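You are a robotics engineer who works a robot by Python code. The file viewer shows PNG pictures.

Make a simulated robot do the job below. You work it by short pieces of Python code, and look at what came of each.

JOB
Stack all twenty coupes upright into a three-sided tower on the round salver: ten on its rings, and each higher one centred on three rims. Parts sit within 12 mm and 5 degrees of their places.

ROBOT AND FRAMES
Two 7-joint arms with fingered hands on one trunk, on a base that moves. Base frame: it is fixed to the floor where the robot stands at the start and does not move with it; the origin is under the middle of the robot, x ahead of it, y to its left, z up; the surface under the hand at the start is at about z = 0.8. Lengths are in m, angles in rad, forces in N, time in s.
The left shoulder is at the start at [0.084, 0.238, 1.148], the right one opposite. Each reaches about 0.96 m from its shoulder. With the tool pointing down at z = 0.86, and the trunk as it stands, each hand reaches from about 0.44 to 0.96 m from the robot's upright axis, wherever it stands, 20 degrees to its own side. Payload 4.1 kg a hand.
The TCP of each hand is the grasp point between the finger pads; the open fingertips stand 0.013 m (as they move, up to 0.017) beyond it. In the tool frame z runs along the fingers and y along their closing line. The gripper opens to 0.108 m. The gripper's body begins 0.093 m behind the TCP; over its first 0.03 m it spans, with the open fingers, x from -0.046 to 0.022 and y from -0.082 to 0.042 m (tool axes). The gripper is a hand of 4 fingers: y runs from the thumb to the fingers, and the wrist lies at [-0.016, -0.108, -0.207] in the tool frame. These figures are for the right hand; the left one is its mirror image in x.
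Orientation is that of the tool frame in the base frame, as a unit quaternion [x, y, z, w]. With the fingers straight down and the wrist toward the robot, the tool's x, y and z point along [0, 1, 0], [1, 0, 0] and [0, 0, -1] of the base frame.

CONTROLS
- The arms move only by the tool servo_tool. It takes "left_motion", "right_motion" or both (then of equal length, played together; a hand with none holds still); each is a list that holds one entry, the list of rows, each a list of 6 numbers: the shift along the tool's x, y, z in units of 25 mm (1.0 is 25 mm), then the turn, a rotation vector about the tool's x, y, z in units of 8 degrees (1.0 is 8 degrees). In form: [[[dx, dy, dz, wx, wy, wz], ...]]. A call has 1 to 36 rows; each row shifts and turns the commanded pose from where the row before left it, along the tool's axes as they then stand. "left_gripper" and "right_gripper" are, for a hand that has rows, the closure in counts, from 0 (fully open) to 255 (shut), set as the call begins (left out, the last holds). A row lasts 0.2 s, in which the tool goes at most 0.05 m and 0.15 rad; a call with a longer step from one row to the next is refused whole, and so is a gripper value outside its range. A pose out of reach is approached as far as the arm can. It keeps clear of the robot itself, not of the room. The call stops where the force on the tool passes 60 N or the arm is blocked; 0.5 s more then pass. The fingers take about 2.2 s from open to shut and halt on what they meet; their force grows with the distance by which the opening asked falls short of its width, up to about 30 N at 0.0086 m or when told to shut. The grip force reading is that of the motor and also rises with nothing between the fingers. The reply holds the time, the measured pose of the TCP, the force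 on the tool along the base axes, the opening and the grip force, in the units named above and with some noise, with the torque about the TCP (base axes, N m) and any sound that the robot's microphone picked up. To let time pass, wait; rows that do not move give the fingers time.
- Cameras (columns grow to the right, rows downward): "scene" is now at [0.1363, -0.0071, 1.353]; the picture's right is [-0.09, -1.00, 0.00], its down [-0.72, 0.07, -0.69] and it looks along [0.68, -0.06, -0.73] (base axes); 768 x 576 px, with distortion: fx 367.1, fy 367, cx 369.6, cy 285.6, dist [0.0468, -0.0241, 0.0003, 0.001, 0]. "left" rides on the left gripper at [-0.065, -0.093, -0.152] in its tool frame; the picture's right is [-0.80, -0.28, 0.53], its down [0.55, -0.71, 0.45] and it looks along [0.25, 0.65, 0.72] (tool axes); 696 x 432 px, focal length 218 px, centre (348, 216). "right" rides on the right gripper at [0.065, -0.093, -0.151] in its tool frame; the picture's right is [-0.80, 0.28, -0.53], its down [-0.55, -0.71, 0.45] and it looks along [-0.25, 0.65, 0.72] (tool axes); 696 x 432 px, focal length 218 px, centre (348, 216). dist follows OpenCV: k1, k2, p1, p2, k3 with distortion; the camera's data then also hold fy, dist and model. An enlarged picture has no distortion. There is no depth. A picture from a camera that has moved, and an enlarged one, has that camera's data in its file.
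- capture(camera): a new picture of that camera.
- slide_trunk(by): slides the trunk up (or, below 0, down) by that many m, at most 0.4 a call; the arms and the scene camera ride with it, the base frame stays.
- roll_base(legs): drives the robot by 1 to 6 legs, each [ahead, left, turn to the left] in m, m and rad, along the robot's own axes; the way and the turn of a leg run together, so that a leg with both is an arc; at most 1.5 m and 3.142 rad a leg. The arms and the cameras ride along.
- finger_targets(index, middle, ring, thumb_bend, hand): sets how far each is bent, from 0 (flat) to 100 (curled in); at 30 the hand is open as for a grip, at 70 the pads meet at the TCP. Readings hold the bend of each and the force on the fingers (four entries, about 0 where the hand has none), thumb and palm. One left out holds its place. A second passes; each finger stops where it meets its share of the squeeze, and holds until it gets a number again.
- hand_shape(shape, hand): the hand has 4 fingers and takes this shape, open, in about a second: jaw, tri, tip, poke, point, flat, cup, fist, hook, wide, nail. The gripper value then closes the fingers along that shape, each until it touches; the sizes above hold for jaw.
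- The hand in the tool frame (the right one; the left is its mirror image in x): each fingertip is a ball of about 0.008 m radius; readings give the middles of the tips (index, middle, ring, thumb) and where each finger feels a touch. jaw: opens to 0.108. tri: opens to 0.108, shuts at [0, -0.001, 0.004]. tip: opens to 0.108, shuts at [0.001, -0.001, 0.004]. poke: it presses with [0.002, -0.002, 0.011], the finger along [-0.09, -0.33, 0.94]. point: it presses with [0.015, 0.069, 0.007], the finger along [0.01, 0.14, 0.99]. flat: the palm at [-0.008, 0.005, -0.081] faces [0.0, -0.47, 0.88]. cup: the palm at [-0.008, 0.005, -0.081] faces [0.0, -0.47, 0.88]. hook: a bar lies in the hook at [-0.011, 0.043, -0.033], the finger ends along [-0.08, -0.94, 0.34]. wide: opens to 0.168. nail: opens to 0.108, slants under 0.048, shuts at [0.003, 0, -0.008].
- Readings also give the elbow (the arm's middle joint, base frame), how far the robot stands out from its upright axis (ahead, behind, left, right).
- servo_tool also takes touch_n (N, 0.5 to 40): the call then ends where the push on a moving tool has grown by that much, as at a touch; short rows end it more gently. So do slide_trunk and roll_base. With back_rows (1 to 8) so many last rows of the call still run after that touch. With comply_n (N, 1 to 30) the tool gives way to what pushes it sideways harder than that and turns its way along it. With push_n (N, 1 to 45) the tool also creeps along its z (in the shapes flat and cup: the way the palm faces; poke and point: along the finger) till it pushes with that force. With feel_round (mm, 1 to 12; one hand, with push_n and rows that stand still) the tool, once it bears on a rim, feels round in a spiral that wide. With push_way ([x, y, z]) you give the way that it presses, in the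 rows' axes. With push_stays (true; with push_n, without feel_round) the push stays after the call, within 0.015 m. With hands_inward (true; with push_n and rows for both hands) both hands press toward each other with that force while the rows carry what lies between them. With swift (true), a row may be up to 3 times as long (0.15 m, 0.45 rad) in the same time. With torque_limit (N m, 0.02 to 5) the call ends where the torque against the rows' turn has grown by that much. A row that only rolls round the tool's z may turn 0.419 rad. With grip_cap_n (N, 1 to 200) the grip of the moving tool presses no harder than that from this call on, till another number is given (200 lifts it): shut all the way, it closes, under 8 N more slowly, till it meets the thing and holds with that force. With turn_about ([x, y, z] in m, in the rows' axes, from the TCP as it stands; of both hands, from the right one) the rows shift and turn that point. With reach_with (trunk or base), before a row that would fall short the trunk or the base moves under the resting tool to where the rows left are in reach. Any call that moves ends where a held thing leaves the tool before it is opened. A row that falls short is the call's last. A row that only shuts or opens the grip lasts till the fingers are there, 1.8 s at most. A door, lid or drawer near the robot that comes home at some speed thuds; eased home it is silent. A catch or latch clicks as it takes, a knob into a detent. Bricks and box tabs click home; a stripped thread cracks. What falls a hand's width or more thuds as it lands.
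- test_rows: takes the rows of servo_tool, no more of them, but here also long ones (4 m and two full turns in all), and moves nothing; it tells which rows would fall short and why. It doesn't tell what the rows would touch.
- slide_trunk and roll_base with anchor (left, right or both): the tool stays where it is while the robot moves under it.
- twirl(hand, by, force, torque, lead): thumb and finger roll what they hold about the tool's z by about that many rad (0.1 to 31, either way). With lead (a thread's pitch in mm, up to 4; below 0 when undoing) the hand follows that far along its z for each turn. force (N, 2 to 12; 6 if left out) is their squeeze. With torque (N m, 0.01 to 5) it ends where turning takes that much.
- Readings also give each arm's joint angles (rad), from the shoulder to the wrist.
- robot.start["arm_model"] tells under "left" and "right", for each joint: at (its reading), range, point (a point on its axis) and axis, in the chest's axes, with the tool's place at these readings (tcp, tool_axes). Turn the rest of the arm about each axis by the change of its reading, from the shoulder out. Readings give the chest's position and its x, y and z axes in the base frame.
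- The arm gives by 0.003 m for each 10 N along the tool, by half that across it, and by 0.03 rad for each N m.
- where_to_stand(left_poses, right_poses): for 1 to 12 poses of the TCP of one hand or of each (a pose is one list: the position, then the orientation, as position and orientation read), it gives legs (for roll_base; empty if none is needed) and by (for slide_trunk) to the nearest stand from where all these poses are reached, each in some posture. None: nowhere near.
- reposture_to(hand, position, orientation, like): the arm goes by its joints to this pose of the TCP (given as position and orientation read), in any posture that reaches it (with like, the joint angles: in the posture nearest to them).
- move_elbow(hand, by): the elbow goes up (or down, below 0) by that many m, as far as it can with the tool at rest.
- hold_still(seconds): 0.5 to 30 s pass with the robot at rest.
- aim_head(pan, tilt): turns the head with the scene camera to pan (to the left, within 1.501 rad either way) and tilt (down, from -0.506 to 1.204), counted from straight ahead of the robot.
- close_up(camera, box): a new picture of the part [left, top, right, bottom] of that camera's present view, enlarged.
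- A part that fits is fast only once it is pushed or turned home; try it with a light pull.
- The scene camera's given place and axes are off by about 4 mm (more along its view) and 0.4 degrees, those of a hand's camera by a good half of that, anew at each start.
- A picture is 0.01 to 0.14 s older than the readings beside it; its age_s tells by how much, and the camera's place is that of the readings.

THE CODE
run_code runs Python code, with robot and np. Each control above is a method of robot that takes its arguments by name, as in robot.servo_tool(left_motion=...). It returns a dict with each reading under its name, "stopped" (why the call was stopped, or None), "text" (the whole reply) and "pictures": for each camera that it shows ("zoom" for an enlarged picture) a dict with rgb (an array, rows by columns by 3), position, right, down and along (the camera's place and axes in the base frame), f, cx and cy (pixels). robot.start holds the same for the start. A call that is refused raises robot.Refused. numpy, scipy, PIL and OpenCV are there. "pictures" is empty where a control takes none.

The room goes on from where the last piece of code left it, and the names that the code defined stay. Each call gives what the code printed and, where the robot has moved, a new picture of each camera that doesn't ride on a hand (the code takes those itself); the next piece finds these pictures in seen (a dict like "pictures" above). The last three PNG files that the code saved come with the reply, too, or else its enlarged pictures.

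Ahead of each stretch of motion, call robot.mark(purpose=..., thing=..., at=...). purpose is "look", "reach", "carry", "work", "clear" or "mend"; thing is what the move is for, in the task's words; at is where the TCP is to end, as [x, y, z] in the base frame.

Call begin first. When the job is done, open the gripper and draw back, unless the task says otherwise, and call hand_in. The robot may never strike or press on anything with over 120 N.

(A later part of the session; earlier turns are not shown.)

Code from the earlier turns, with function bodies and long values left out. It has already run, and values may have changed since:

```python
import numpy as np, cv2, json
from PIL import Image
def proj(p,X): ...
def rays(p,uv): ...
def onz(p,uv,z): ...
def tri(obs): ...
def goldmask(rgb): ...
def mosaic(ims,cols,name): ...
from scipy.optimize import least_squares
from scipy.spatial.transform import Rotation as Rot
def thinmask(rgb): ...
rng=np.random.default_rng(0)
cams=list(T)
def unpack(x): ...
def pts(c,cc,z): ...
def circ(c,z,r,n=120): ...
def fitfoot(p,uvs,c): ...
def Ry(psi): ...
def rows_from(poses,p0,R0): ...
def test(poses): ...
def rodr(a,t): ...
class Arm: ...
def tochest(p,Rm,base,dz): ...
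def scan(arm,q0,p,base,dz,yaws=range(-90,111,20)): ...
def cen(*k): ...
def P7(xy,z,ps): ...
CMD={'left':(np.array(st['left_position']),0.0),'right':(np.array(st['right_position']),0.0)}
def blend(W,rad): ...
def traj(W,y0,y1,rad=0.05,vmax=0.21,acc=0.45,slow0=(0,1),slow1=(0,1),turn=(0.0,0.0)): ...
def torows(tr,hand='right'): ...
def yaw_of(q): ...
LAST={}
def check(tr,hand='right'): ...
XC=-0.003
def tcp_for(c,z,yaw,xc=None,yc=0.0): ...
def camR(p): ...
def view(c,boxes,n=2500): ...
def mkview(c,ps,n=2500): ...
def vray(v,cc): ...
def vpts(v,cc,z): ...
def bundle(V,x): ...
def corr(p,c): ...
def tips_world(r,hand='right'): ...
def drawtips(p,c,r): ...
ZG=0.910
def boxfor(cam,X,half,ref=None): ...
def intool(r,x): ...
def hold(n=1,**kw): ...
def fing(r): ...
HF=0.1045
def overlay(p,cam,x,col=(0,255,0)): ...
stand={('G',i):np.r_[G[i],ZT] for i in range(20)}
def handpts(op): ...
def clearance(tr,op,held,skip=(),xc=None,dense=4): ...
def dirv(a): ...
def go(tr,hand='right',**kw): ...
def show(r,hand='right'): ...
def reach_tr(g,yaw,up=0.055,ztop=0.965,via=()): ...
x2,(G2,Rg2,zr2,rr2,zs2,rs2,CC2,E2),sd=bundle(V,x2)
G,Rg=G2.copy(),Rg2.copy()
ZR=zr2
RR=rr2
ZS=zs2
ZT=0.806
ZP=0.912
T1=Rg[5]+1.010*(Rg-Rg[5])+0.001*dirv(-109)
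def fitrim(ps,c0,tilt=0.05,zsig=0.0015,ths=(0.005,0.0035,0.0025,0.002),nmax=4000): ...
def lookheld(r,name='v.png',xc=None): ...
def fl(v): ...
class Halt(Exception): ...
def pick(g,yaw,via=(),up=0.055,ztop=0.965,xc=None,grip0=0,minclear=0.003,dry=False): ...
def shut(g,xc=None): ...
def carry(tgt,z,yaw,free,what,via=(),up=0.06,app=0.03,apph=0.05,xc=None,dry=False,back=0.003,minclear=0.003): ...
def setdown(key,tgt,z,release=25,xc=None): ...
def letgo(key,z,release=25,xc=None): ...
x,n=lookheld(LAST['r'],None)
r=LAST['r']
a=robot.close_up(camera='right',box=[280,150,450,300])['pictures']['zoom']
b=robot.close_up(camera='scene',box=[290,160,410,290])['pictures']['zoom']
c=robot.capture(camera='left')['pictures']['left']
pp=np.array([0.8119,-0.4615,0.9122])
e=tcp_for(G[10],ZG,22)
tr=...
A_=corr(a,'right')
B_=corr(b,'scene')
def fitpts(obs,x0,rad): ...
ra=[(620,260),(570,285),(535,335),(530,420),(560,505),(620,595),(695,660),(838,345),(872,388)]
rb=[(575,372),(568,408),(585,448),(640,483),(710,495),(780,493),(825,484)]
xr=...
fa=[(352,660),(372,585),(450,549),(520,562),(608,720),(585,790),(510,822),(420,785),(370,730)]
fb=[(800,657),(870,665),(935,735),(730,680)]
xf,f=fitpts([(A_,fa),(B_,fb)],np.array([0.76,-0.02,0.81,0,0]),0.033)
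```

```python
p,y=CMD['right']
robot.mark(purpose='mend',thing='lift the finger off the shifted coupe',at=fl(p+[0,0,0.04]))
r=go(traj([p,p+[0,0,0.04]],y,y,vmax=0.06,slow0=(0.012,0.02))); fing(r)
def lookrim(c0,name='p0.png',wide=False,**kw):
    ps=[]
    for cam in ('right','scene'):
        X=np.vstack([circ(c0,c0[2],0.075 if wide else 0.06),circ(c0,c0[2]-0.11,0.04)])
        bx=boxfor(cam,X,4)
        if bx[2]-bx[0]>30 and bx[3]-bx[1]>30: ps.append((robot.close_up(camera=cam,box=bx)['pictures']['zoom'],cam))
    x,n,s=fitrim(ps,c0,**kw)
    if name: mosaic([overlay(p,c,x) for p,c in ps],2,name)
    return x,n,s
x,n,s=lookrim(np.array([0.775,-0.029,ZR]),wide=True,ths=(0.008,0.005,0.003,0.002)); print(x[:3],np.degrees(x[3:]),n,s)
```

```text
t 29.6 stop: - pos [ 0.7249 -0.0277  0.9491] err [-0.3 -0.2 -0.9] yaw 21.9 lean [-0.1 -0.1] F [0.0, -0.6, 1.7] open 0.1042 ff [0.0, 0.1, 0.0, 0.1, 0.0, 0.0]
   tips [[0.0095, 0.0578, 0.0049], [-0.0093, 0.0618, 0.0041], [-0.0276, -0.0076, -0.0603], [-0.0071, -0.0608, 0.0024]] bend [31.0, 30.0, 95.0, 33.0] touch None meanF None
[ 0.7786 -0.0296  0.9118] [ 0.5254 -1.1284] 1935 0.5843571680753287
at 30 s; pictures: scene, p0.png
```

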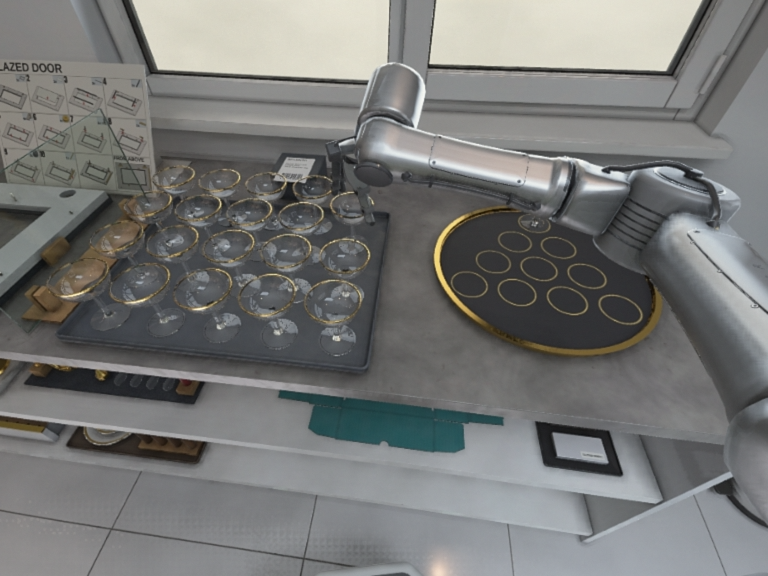

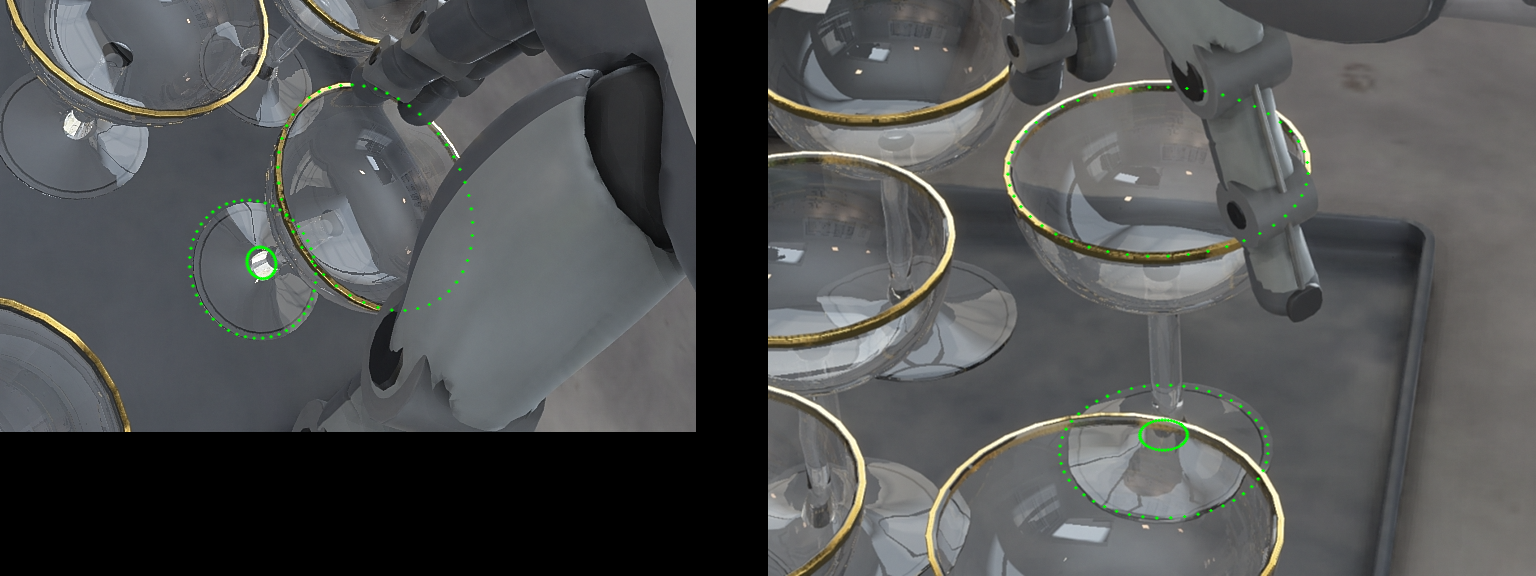

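```python
ZH=0.941
def locate(g,name='p0.png'):
    x,n,s=lookrim(np.r_[G[g],ZR],name,tilt=1e-4,zsig=1e-5,ths=(0.005,0.003,0.002))
    print('   coupe',g,'at',x[:2],'moved mm',np.round((x[:2]-G[g])*1000,1),n,round(s,2)); return x,n,s
def reach(g,yaw,via=(),up=0.055,ztop=0.968,xc=None,grip0=0,minclear=0.003,dry=False,purpose='reach'):
    p,y0=CMD['right']; e=tcp_for(G[g],ZH,yaw,xc)
    W=[p]+([p+[0,0,up]] if up else [])+[np.array(v) for v in via]+[np.r_[e[:2],ztop],e]
    tr=traj(W,y0,yaw,rad=([up-0.02] if up else [])+[0.12]*len(via)+[0.06],slow0=(0.012 if up else 0,0.07),turn=(0.03 if up else 0,0.005))
    c=check(tr); cl=clearance(tr,0.105,False); print('REACH',g,len(tr),c,cl[0])
    if dry: return tr
    if not c.startswith('every') or cl[1]<minclear: raise Halt('reach path')
    robot.mark(purpose=purpose,thing='next coupe on the tray',at=fl(tcp_for(G[g],ZG,yaw,xc)))
    r=go(tr,right_gripper=grip0)
    if r['stopped']: raise Halt('stopped')
    return r
def grasp(g,xc=None,minclear=0.003):
    x,n,s=locate(g)
    if n<500 or s>0.9 or np.linalg.norm(x[:2]-G[g])>0.003: raise Halt('coupe not where expected')
    p,yaw=CMD['right']; G[g]=(G[g]+x[:2])/2; stand[('G',g)]=np.r_[G[g],ZT]
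    err=np.array(LAST['r']['right_position'])-p; err[2]=0
    e=tcp_for(G[g],ZG,yaw,xc)-0.5*np.clip(err,-0.002,0.002)
    n=int(np.ceil((p[2]-e[2])/0.0049)); tr=[(np.r_[p[:2]+(e-p)[:2]*min(1,(i+1)/2),p[2]+(e[2]-p[2])*(i+1)/n],yaw) for i in range(n)]
    cl=clearance(tr,0.105,False); print('   down',cl[0])
    if cl[1]<minclear: raise Halt('tight')
    r=go(tr,touch_n=2.5)
    if r['stopped']: raise Halt('touch on the way down')
    x,n=lookheld(r,'p0.png',xc); off=intool(r,x)[:2]-[XC if xc is None else xc,0]
    if n<300 or np.abs(off).max()>0.0035: raise Halt('off centre %s'%off)
    return shut(g,xc)
def pick(g,yaw,xc=None,**kw):
    reach(g,yaw,xc=xc,**kw); return grasp(g,xc)
G[10]=[0.777,-0.030]; x,n,s=locate(10); G[10]=x[:2]; stand[('G',10)]=np.r_[G[10],ZT]
pick(10,-8,up=0,ztop=0.955,purpose='mend')
carry(T1[8],ZP,-42,191,'coupe to its ring',via=[(0.69,-0.28,0.975)])
```

```text
coupe 10 at [ 0.7779 -0.0299] moved mm [0.9 0.1] 2511 0.66
REACH 10 6 every row is in reach hand 19.3 mm (('G', 10), 5, 0)
t 31.2 stop: - pos [ 0.7782 -0.0278  0.9399] err [-0.1 -0.9 -1.1] yaw -8.0 lean [-0.1 -0.1] F [-0.2, -0.1, -0.3] open 0.1042 ff [0.1, 0.0, 0.0, 0.0, 0.0, 0.0]
   coupe 10 at [ 0.778  -0.0295] moved mm [0.1 0.4] 3306 0.66
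   down hand 7.6 mm (('G', 10), 5, 2)
t 33.0 stop: - pos [ 0.7782 -0.0273  0.9089] err [-0.2 -1.  -1.1] yaw -7.9 lean [-0.1 -0.2] F [0.2, 0.6, -0.6] open 0.1042 ff [0.0, 0.1, 0.1, 0.0, 0.0, 0.0]
   rim [ 0.7773 -0.0298  0.9138] tool [-2.6 -0.6 -4.9] tilt [-0.6 -0.5] 1466 0.68 | hand only: tool [-3.3  0.2 -3.6] tilt [-1.3 -0.2] 620
t 35.1 stop: - pos [ 0.7783 -0.0272  0.9092] err [-0.1 -0.9 -0.8] yaw -7.9 lean [-0.  -0.2] F [0.2, 0.2, -0.2] open 0.0877 ff [0.5, 4.0, 0.1, 0.0, 4.4, 0.0]
t 35.6 stop: - pos [ 0.7782 -0.0272  0.9091] err [-0.2 -0.9 -0.9] yaw -7.9 lean [-0.  -0.2] F [0.4, -0.9, -0.1] open 0.0877 ff [0.4, 4.1, 0.0, 0.0, 4.5, 0.1]
CARRY 19 every row is in reach hand 10.8 mm (('T', 9), 18, 0) | glass 7.3 mm (('T', 9), 18)
t 40.7 stop: - pos [ 0.7201 -0.4789  0.9194] err [ 0.2  0.4 -0.6] yaw -42.2 lean [-0.2 -0.2] F [0.3, 0.3, -1.8] open 0.0881 ff [0.2, 4.2, 0.0, 0.0, 4.2, 0.0]
   rim [ 0.7204 -0.4821  0.9236] tool [-2.2  2.4 -4.2] tilt [3.5 1.2] 1206 0.79 | hand only: tool [-2.   3.2 -3.1] tilt [1.3 1.4] 354
Traceback (most recent call last):
  File "code26", line 35, in <module>
    carry(T1[8],ZP,-42,191,'coupe to its ring',via=[(0.69,-0.28,0.975)])
    ~~~~~^^^^^^^^^^^^^^^^^^^^^^^^^^^^^^^^^^^^^^^^^^^^^^^^^^^^^^^^^^^^^^^
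  File "code22", line 78, in carry
    if n<300 or np.degrees(np.hypot(*x[3:]))>2.5 or np.abs(intool(r,x)[:2]-[XC if xc is None else xc,0]).max()>0.0035: raise Halt('held pose')
                                                                                                                       ^^^^^^^^^^^^^^^^^^^^^^^
Halt: held pose
at 41 s; pictures: scene, p0.png, p1.png
```

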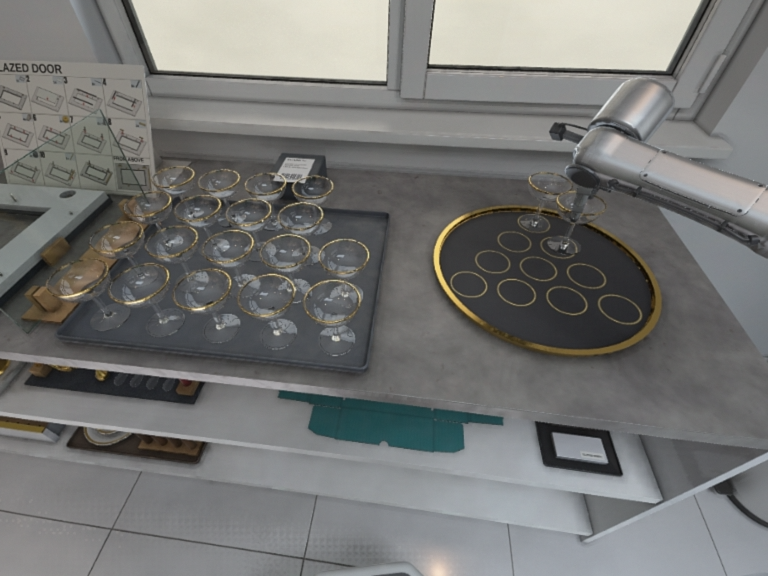

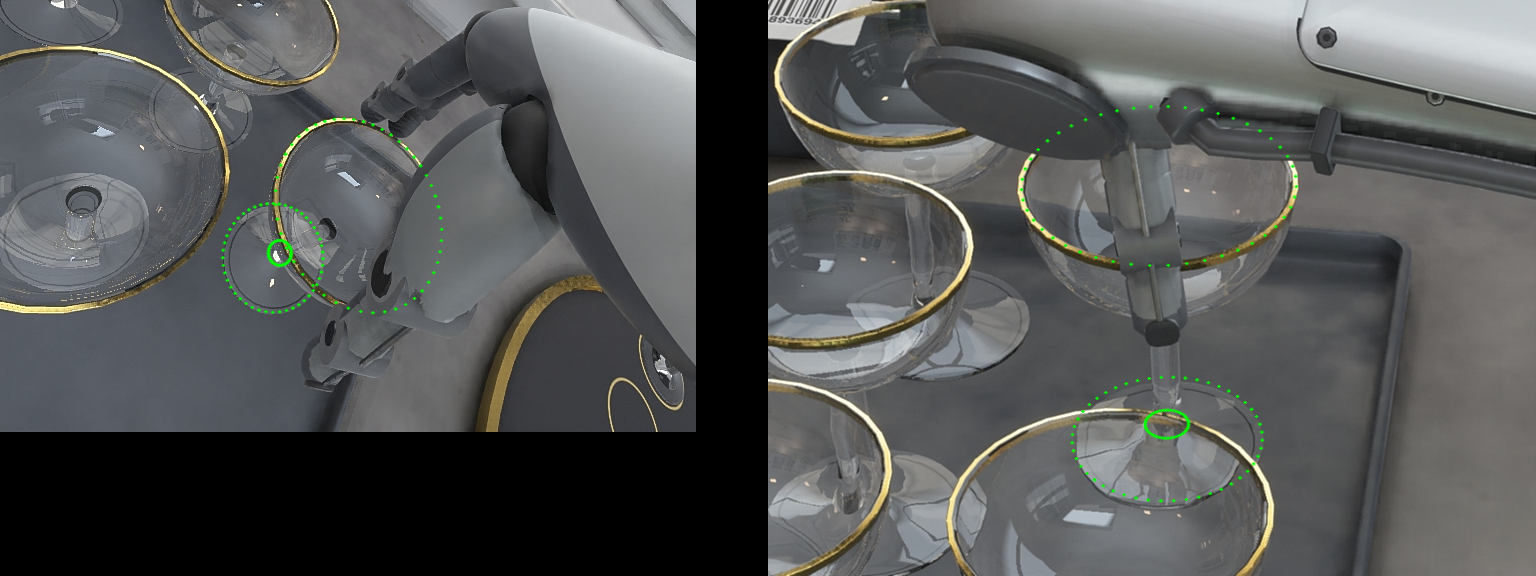

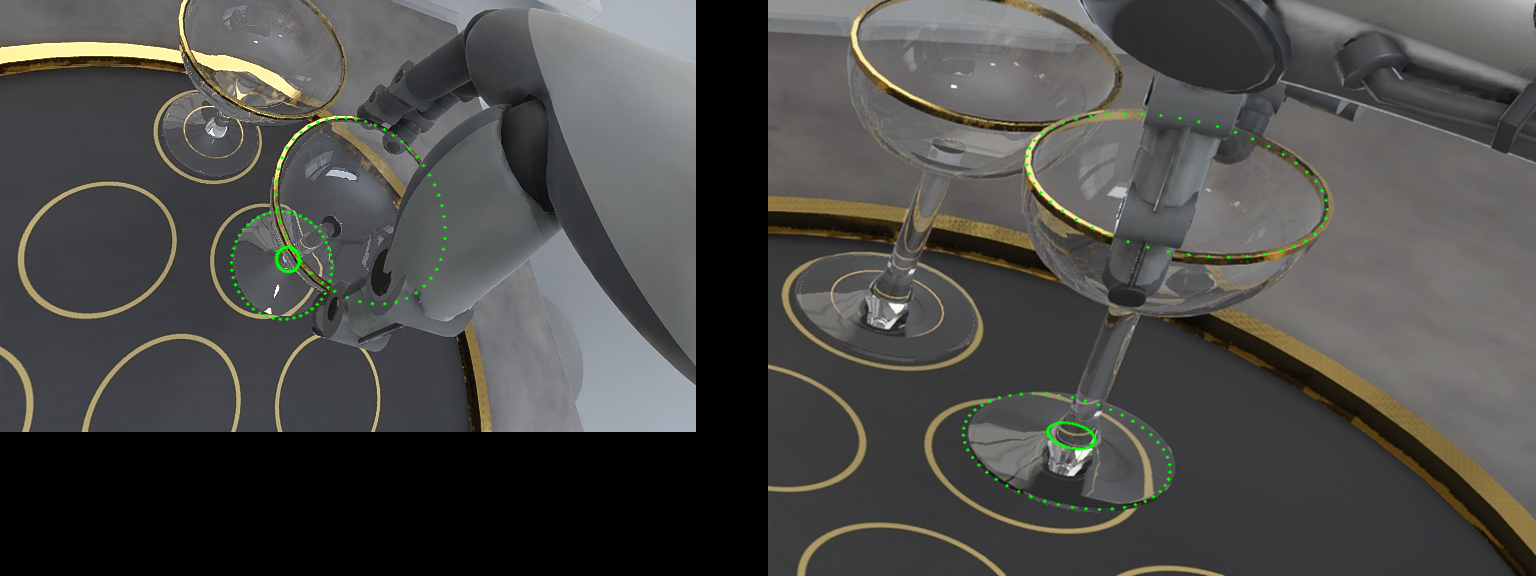

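```python
r=LAST['r']; fing(r); print(r['right_gripper_force'])
a=robot.close_up(camera='right',box=[280,190,420,340])['pictures']['zoom']
b=robot.close_up(camera='scene',box=[520,175,630,270])['pictures']['zoom']
Image.fromarray(cv2.resize(a['rgb'],None,fx=2,fy=2,interpolation=cv2.INTER_CUBIC)).save('a.png')
Image.fromarray(cv2.resize(b['rgb'],None,fx=2,fy=2,interpolation=cv2.INTER_CUBIC)).save('b.png')
```

```text
tips [[0.0085, 0.0548, 0.0065], [-0.0093, 0.0496, 0.0052], [-0.0268, -0.0045, -0.0709], [-0.0052, -0.0453, 0.0025]] bend [33.0, 38.0, 100.0, 41.0] touch [None, [-0.0099, 0.0451, 0.0031], None, [-0.0039, -0.0385, -0.0026]] meanF None
6.0
at 41 s; pictures: a.png, b.png
```

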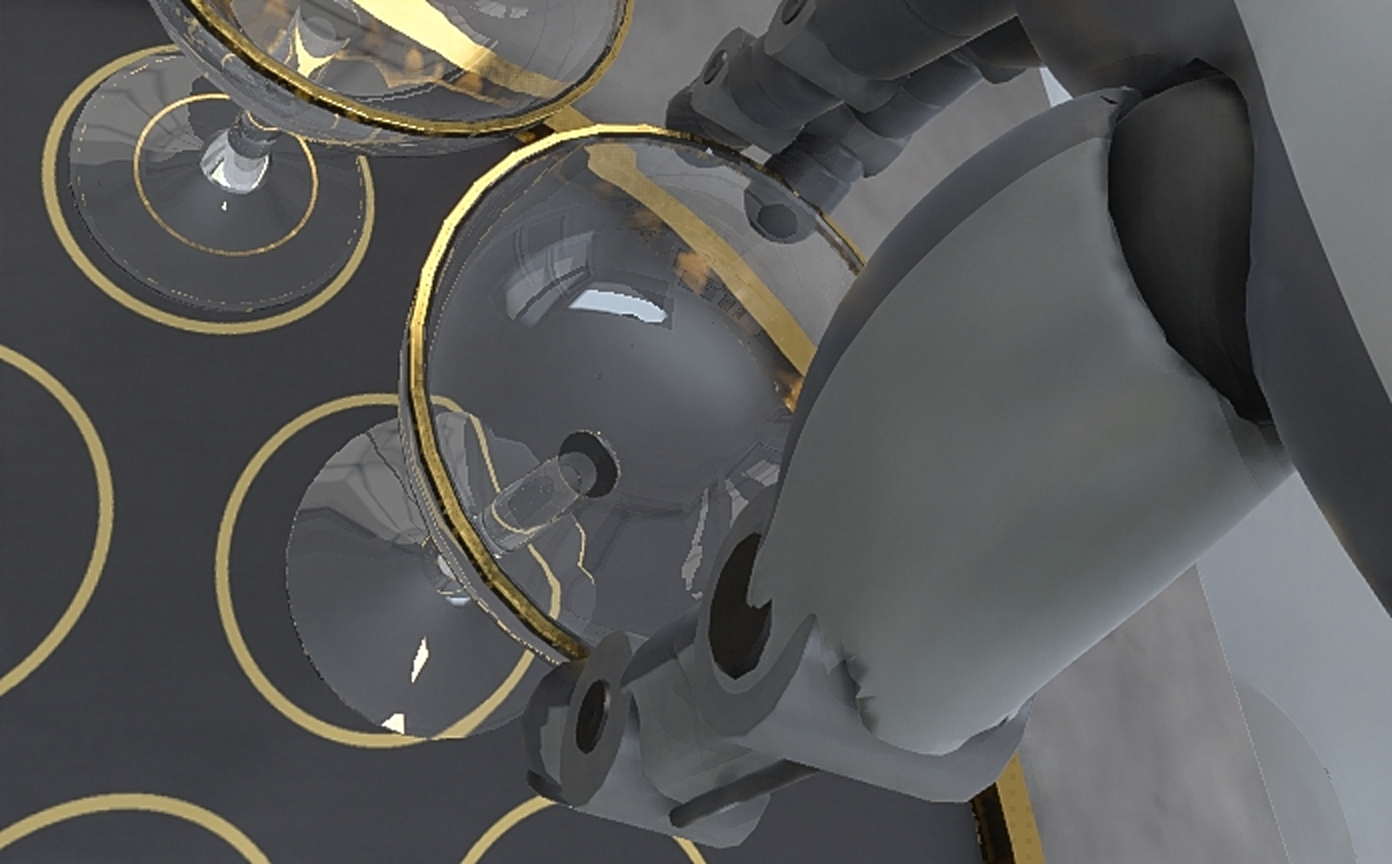

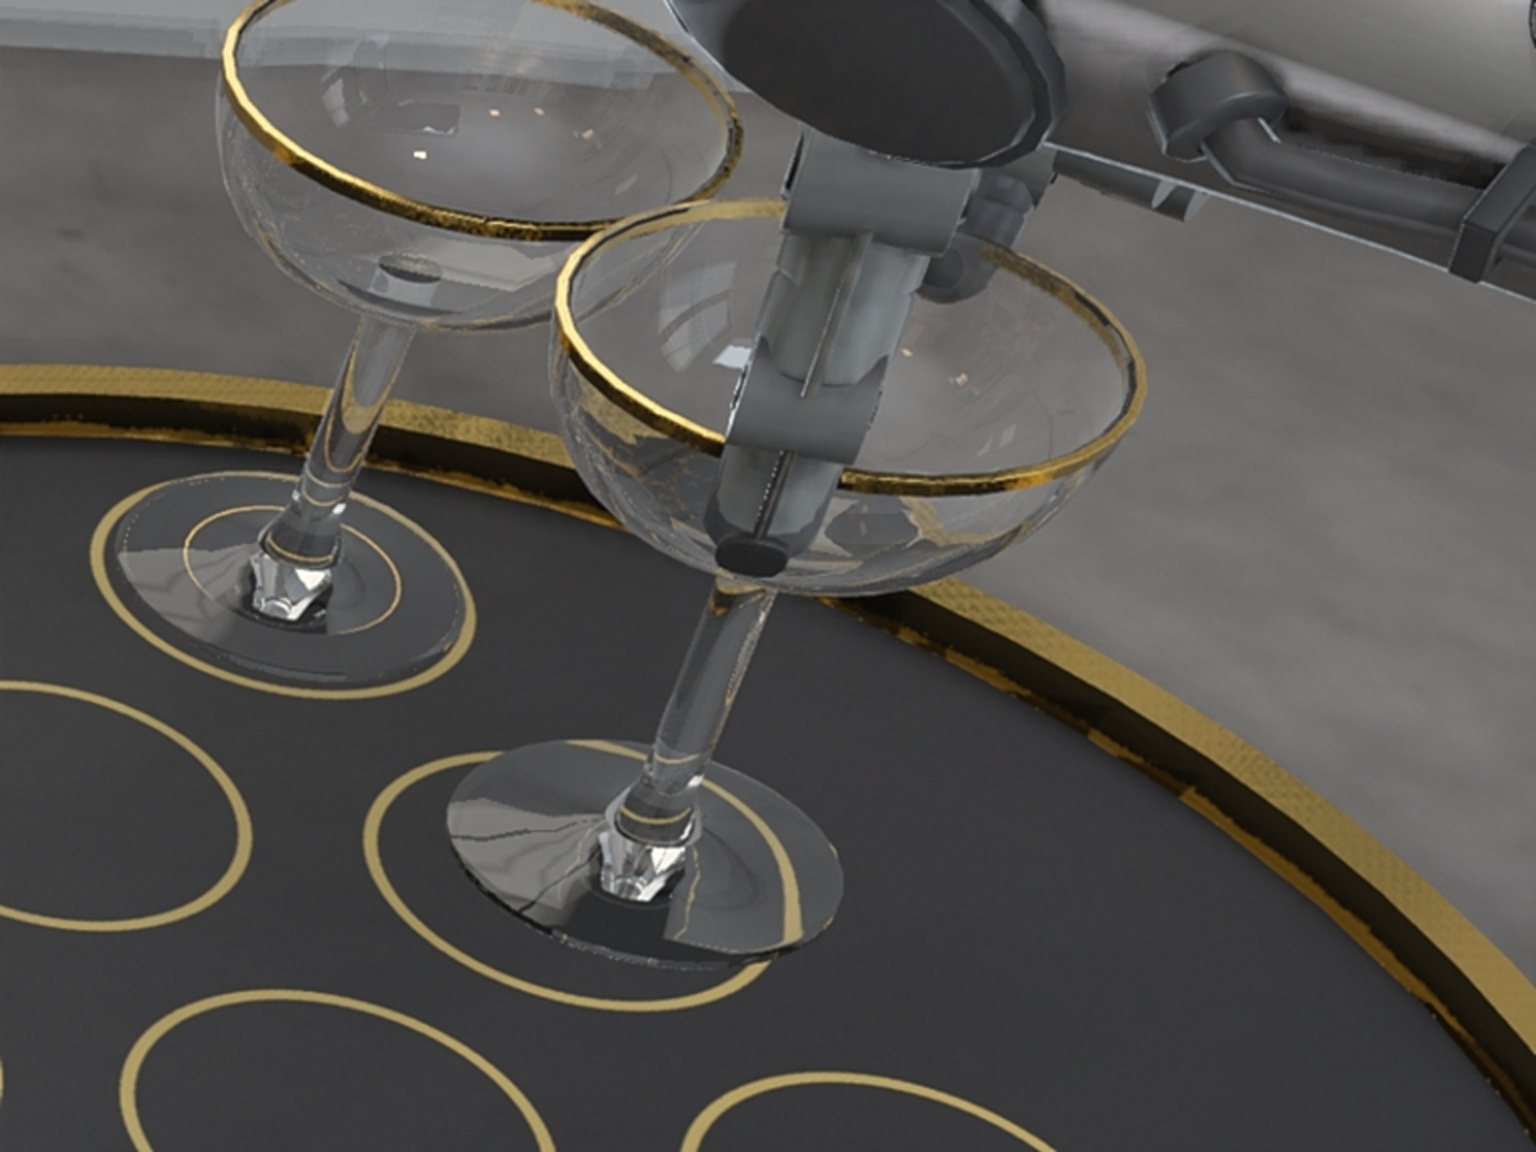

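```python
A_=corr(a,'right'); B_=corr(b,'scene')
fa=[(286,565),(310,482),(370,428),(300,650),(360,715),(440,739),(500,730)]
fb=[(447,815),(520,750),(600,741),(720,765),(820,830),(843,880),(800,945),(700,968),(560,935),(480,875)]
x=LAST['x']; xf,f=fitpts([(A_,fa),(B_,fb)],np.r_[x[:2]-x[3:]*HF,x[2]-HF,x[3:]],0.0328); print(xf[:3],np.degrees(xf[3:]),f)
x,n,s=fitrim([(a,'right'),(b,'scene')],x[:3]); print(x[:3],np.degrees(x[3:]),n,s)
ax=x[:3]-xf[:3]; print(np.linalg.norm(ax),np.degrees(ax[:2]/ax[2]))
# orientation = yaw plus a small lean (world rotation vector, degrees)
def Ry(o):
    o=np.atleast_1d(np.array(o,float)); p=np.radians(o[0]); M=np.array([[-np.sin(p),np.cos(p),0],[np.cos(p),np.sin(p),0],[0,0,-1]]).T
    return M if len(o)==1 else Rot.from_rotvec(np.radians([o[1],o[2],0])).as_matrix()@M
def O3(o):
    o=np.atleast_1d(np.array(o,float)); return o if len(o)==3 else np.r_[o[0],0,0]
def traj(W,y0,y1,rad=0.05,vmax=0.21,acc=0.45,slow0=(0,1),slow1=(0,1),turn=(0.0,0.0)):
    s,P=blend(W,rad); Ltot=s[-1]; ds=s[1]; y0=O3(y0); y1=O3(y1)
    a=np.clip((s-turn[0])/max(1e-6,Ltot-turn[0]-turn[1]),0,1); a=0.5*a+0.5*a*a*(3-2*a)
    v=np.full(len(s),vmax)
    v=np.minimum(v,0.66/np.maximum(1e-6,np.abs(np.gradient(a*np.radians(np.linalg.norm(y1-y0)),ds))))
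    kap=np.linalg.norm(np.gradient(np.gradient(P,ds,axis=0),ds,axis=0),axis=1)
    kap=np.convolve(kap,np.ones(15)/15,'same')
    v=np.minimum(v,np.sqrt(0.6/np.maximum(kap,1e-6)))
    v[s<slow0[0]]=np.minimum(v[s<slow0[0]],slow0[1]); k=s>Ltot-slow1[0]; v[k]=np.minimum(v[k],slow1[1])
    v[0]=v[-1]=0.004
    for i in range(1,len(s)): v[i]=min(v[i],np.sqrt(v[i-1]**2+2*acc*ds))
    for i in range(len(s)-2,-1,-1): v[i]=min(v[i],np.sqrt(v[i+1]**2+2*acc*0.6*ds))
    t=np.r_[0,np.cumsum(ds/((v[1:]+v[:-1])/2))]; n=int(np.ceil(t[-1]/0.2))
    tt=np.linspace(0,t[-1],n+1)[1:]
    return [(np.array([np.interp(x,t,P[:,k]) for k in range(3)]),y0+(y1-y0)*float(np.interp(x,t,a))) for x in tt]
CMD={h:(CMD[h][0],O3(CMD[h][1])) for h in CMD}
def setdown(key,tgt,z,release=25,xc=None,tilt=None,go_on=True):
    p,o=CMD['right']; x=LAST['x']; nn=x[3:] if tilt is None else np.array(tilt)
    lev=np.degrees(np.hypot(*nn))>1.5
    do=np.r_[0,np.degrees(nn[1]),-np.degrees(nn[0])]*(1.0 if lev else 0.0)
    d=tgt-(x[:2]-(0 if lev else 0.3)*nn*HF); print('   shift',np.round(d*1000,1),'level',np.round(do,1))
    if np.linalg.norm(d)>0.009: raise Halt('large shift')
    zz=[p[2]-0.0015,p[2]-0.003,p[2]-0.0045]+list(np.arange(p[2]-0.0058,z-0.006,-0.0011))
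    tr=[(np.r_[p[:2]+d*min(1,(i+1)/3),q],o+do*min(1,(i+1)/3)) for i,q in enumerate(zz)]
    r=go(tr,touch_n=1.2); zt_=r['right_position'][2]
    if not r['stopped'] or abs(zt_-z)>0.0032: raise Halt('touch height %.4f'%zt_)
    x,n=lookheld(r,'p1.png',xc); print('   off target',np.round((x[:2]-tgt)*1000,1))
    if np.linalg.norm(x[:2]-tgt)>0.004 or np.degrees(np.hypot(*x[3:]))>2.8: raise Halt('set pose')
    if go_on: return letgo(key,z,release,xc)
LAST['x']=x
setdown(('T',8),T1[8],ZP,tilt=ax[:2]/ax[2]); fing(LAST['r'])
```

```text
[ 0.7145 -0.4861  0.819 ] [2.6673 2.2048] [1.5 2.4 1.5 2.7 0.4 1.  0.1 0.4 1.3 0.7 0.3 1.1 1.3 0.8 1.9 0.2 3.4]
[ 0.7203 -0.482   0.9238] [3.4735 1.3662] 1487 0.7115048788663602
0.10509466787339566 [3.1821 2.2488]
   shift [0.5 1. ] level [ 0.   2.2 -3.2]
t 43.1 stop: stopped in row 10 (right hand): the force on the tool changed by as mu pos [ 0.7202 -0.4785  0.9113] err [-0.1 -0.2  0. ] yaw -42.2 lean [3.1 2.1] F [-0.8, 0.4, -0.2] open 0.0881 ff [0.3, 3.9, 0.1, 0.1, 4.0, 0.1]
   rim [ 0.7212 -0.4796  0.9151] tool [ 0.1  1.5 -3.8] tilt [ 0.8 -0.9] 1242 0.89 | hand only: tool [ 2.  -2.1 -1.6] tilt [  1.7 -12.7] 496
   off target [0.4 1.4]
t 45.4 stop: - pos [ 0.7208 -0.4787  0.9105] err [ 0.5 -0.4 -0.8] yaw -42.2 lean [2.9 2.2] F [-0.6, -0.3, 0.7] open 0.0963 ff [0.0, 0.0, 0.0, 0.0, 0.0, 0.1]
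   rim [ 0.722  -0.4807  0.9143] tool [-0.5  2.3 -3.8] tilt [ 0.7 -0.6] 1225 0.79 | hand only: tool [ 0.5  0.6 -1.6] tilt [ 0.5 -8.1] 358
   tips [[0.0087, 0.056, 0.0041], [-0.0091, 0.0556, 0.0058], [-0.0264, -0.0074, -0.0602], [-0.0062, -0.0561, 0.0025]] bend [34.0, 34.0, 95.0, 35.0] touch None meanF [0.1, 0.13, -0.06]
at 45 s; pictures: scene, p1.png, p2.png
```

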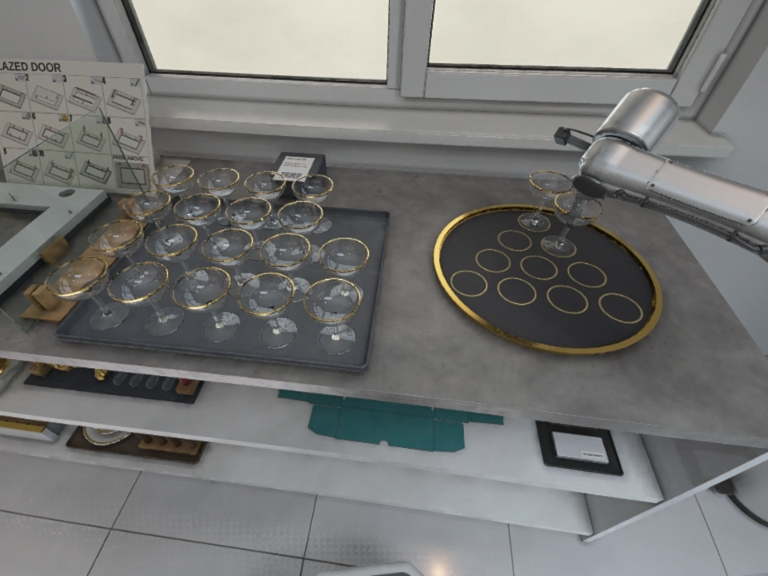

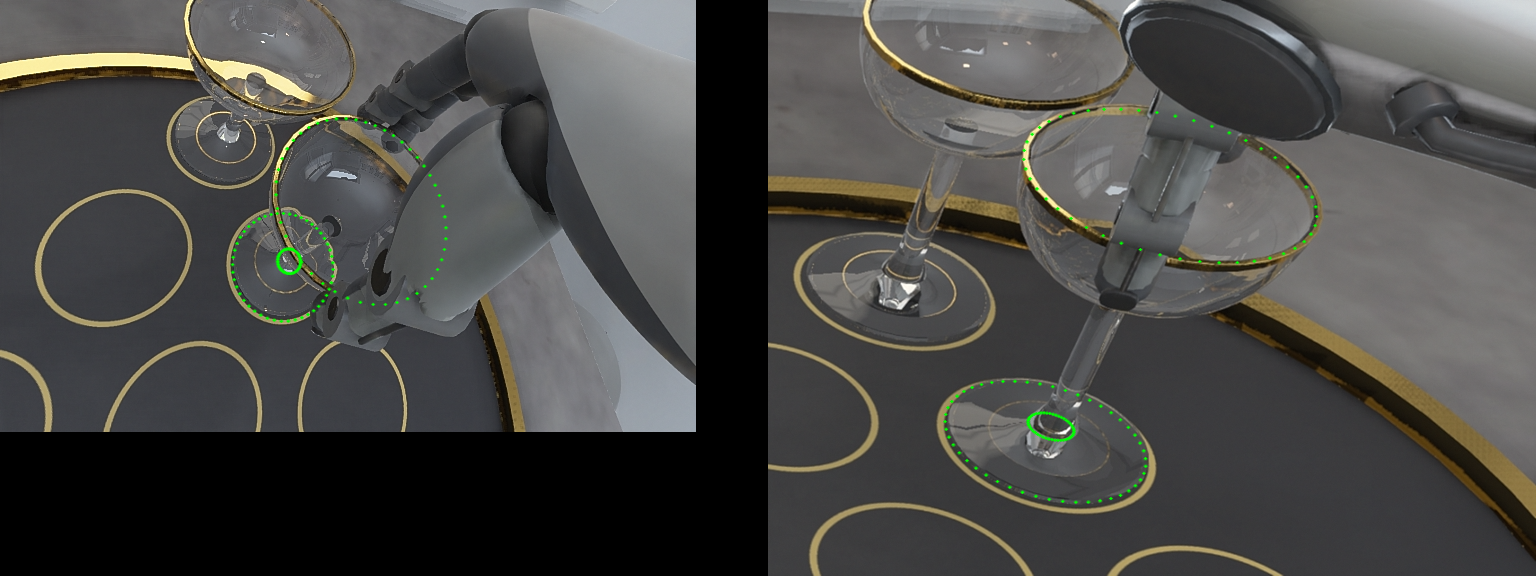

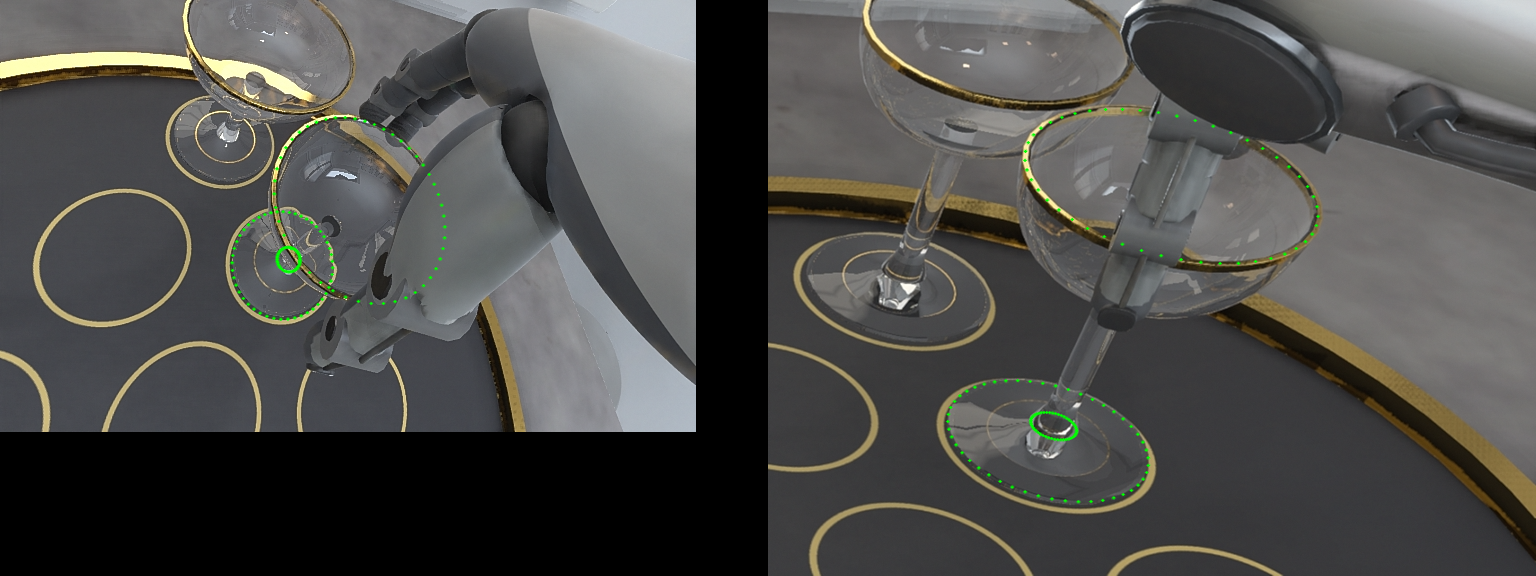

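```python
def shut(g,xc=None,cap=6):
    r=hold(2,right_gripper=255,grip_cap_n=cap); f=r['right_finger forces']
    if f[4]<3 or min(f[0],f[1])<0.8:
        r=robot.hold_still(seconds=0.5); show(r); f=r['right_finger forces']
    fing(r); stand.pop(('G',g),None)
    x,n=lookheld(r,'p0.png',xc)
    if f[4]<3 or min(f[0],f[1])<0.8 or not 0.078<r['right_opening']<0.088 or np.degrees(np.hypot(*x[3:]))>2.5: raise Halt('grip')
    return r
pick(5,22)
carry(T1[7],ZP,14,101,'coupe to its ring')
setdown(('T',7),T1[7],ZP)
```

```text
REACH 5 17 every row is in reach hand 4.8 mm (('T', 8), 0, 0)
t 49.9 stop: - pos [ 0.6201 -0.0061  0.939 ] err [-1.7 -2.2 -2. ] yaw 21.9 lean [-0.2 -0. ] F [0.0, 0.5, 0.1] open 0.1047 ff [0.0, 0.0, 0.0, 0.1, 0.1, 0.0]
   coupe 5 at [ 0.6226 -0.0073] moved mm [-0.3 -0.6] 2820 0.66
   down hand 6.5 mm (('G', 5), 5, 2)
t 51.7 stop: - pos [ 0.6216 -0.0036  0.9088] err [-0.9 -0.4 -1.2] yaw 21.9 lean [-0.2 -0. ] F [-0.2, -0.2, 0.8] open 0.1047 ff [0.0, 0.0, 0.0, 0.0, 0.0, 0.0]
   rim [ 0.6198 -0.0069  0.9143] tool [-2.4 -2.9 -5.5] tilt [ 1.9 -2.4] 1179 0.6 | hand only: tool [-3.  -1.4 -3.5] tilt [ 0.2 -1.3] 534
t 53.4 stop: - pos [ 0.6217 -0.0037  0.909 ] err [-0.8 -0.5 -1. ] yaw 21.9 lean [-0.2 -0. ] F [0.4, 0.1, -0.5] open 0.0823 ff [3.0, 2.6, 0.1, 0.0, 5.9, 0.0]
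   tips [[0.0103, 0.0463, 0.0051], [-0.0089, 0.0489, 0.0039], [-0.0272, -0.0081, -0.0642], [-0.0044, -0.0479, 0.003]] bend [41.0, 40.0, 98.0, 39.0] touch [[0.0092, 0.0419, -0.0011], [-0.0081, 0.043, 0.0021], None, [-0.004, -0.0428, -0.0032]] meanF [-0.18, -0.06, 0.11]
   rim [ 0.6212 -0.0058  0.9144] tool [-1.8 -1.3 -5.4] tilt [ 1.5 -2. ] 1057 0.6 | hand only: tool [-2.4  0.  -3.5] tilt [ 0.1 -1. ] 527
CARRY 17 every row is in reach hand 20.5 mm (('G', 6), 0, 3) | glass 6.2 mm (('T', 8), 16)
t 58.1 stop: - pos [ 0.7517 -0.3863  0.9187] err [ 1.8  1.2 -1.3] yaw 14.1 lean [0. 0.] F [-0.9, 0.0, -1.0] open 0.0793 ff [3.1, 3.5, 0.0, 0.0, 6.0, 0.0]
   rim [ 0.7518 -0.3888  0.9227] tool [-2.5 -0.5 -4. ] tilt [ 0.4 -1.3] 825 0.71 | hand only: tool [-2.6  0.2 -3.4] tilt [-0.5 -1.3] 346
   shift [-0.4 -5.3] level [ 0. -0. -0.]
t 60.5 stop: stopped in row 10 (right hand): the force on the tool changed by as mu pos [ 0.7501 -0.3921  0.91  ] err [0.6 0.7 0. ] yaw 14.1 lean [0. 0.] F [0.5, 0.4, -0.9] open 0.0774 ff [2.8, 3.3, 0.0, 0.0, 5.8, 0.1]
   rim [ 0.7514 -0.3951  0.9139] tool [-3.3  0.5 -3.9] tilt [ 0.1 -1.6] 757 0.72 | hand only: tool [-3.6  0.9 -3.7] tilt [-1.5 -1.8] 335
   off target [ 0.2 -1.8]
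t 61.9 stop: - pos [ 0.75   -0.3924  0.9102] err [0.5 0.4 0.2] yaw 14.1 lean [0. 0.] F [0.4, 0.2, -0.1] open 0.0953 ff [0.0, 0.0, 0.0, 0.0, 0.0, 0.1]
   rim [ 0.7509 -0.3958  0.914 ] tool [-3.5  0.1 -3.8] tilt [ 0.5 -1. ] 818 0.74 | hand only: tool [-3.8  0.4 -3.7] tilt [-1.5 -2. ] 369
at 62 s; pictures: scene, p0.png, p1.png, p2.png
```

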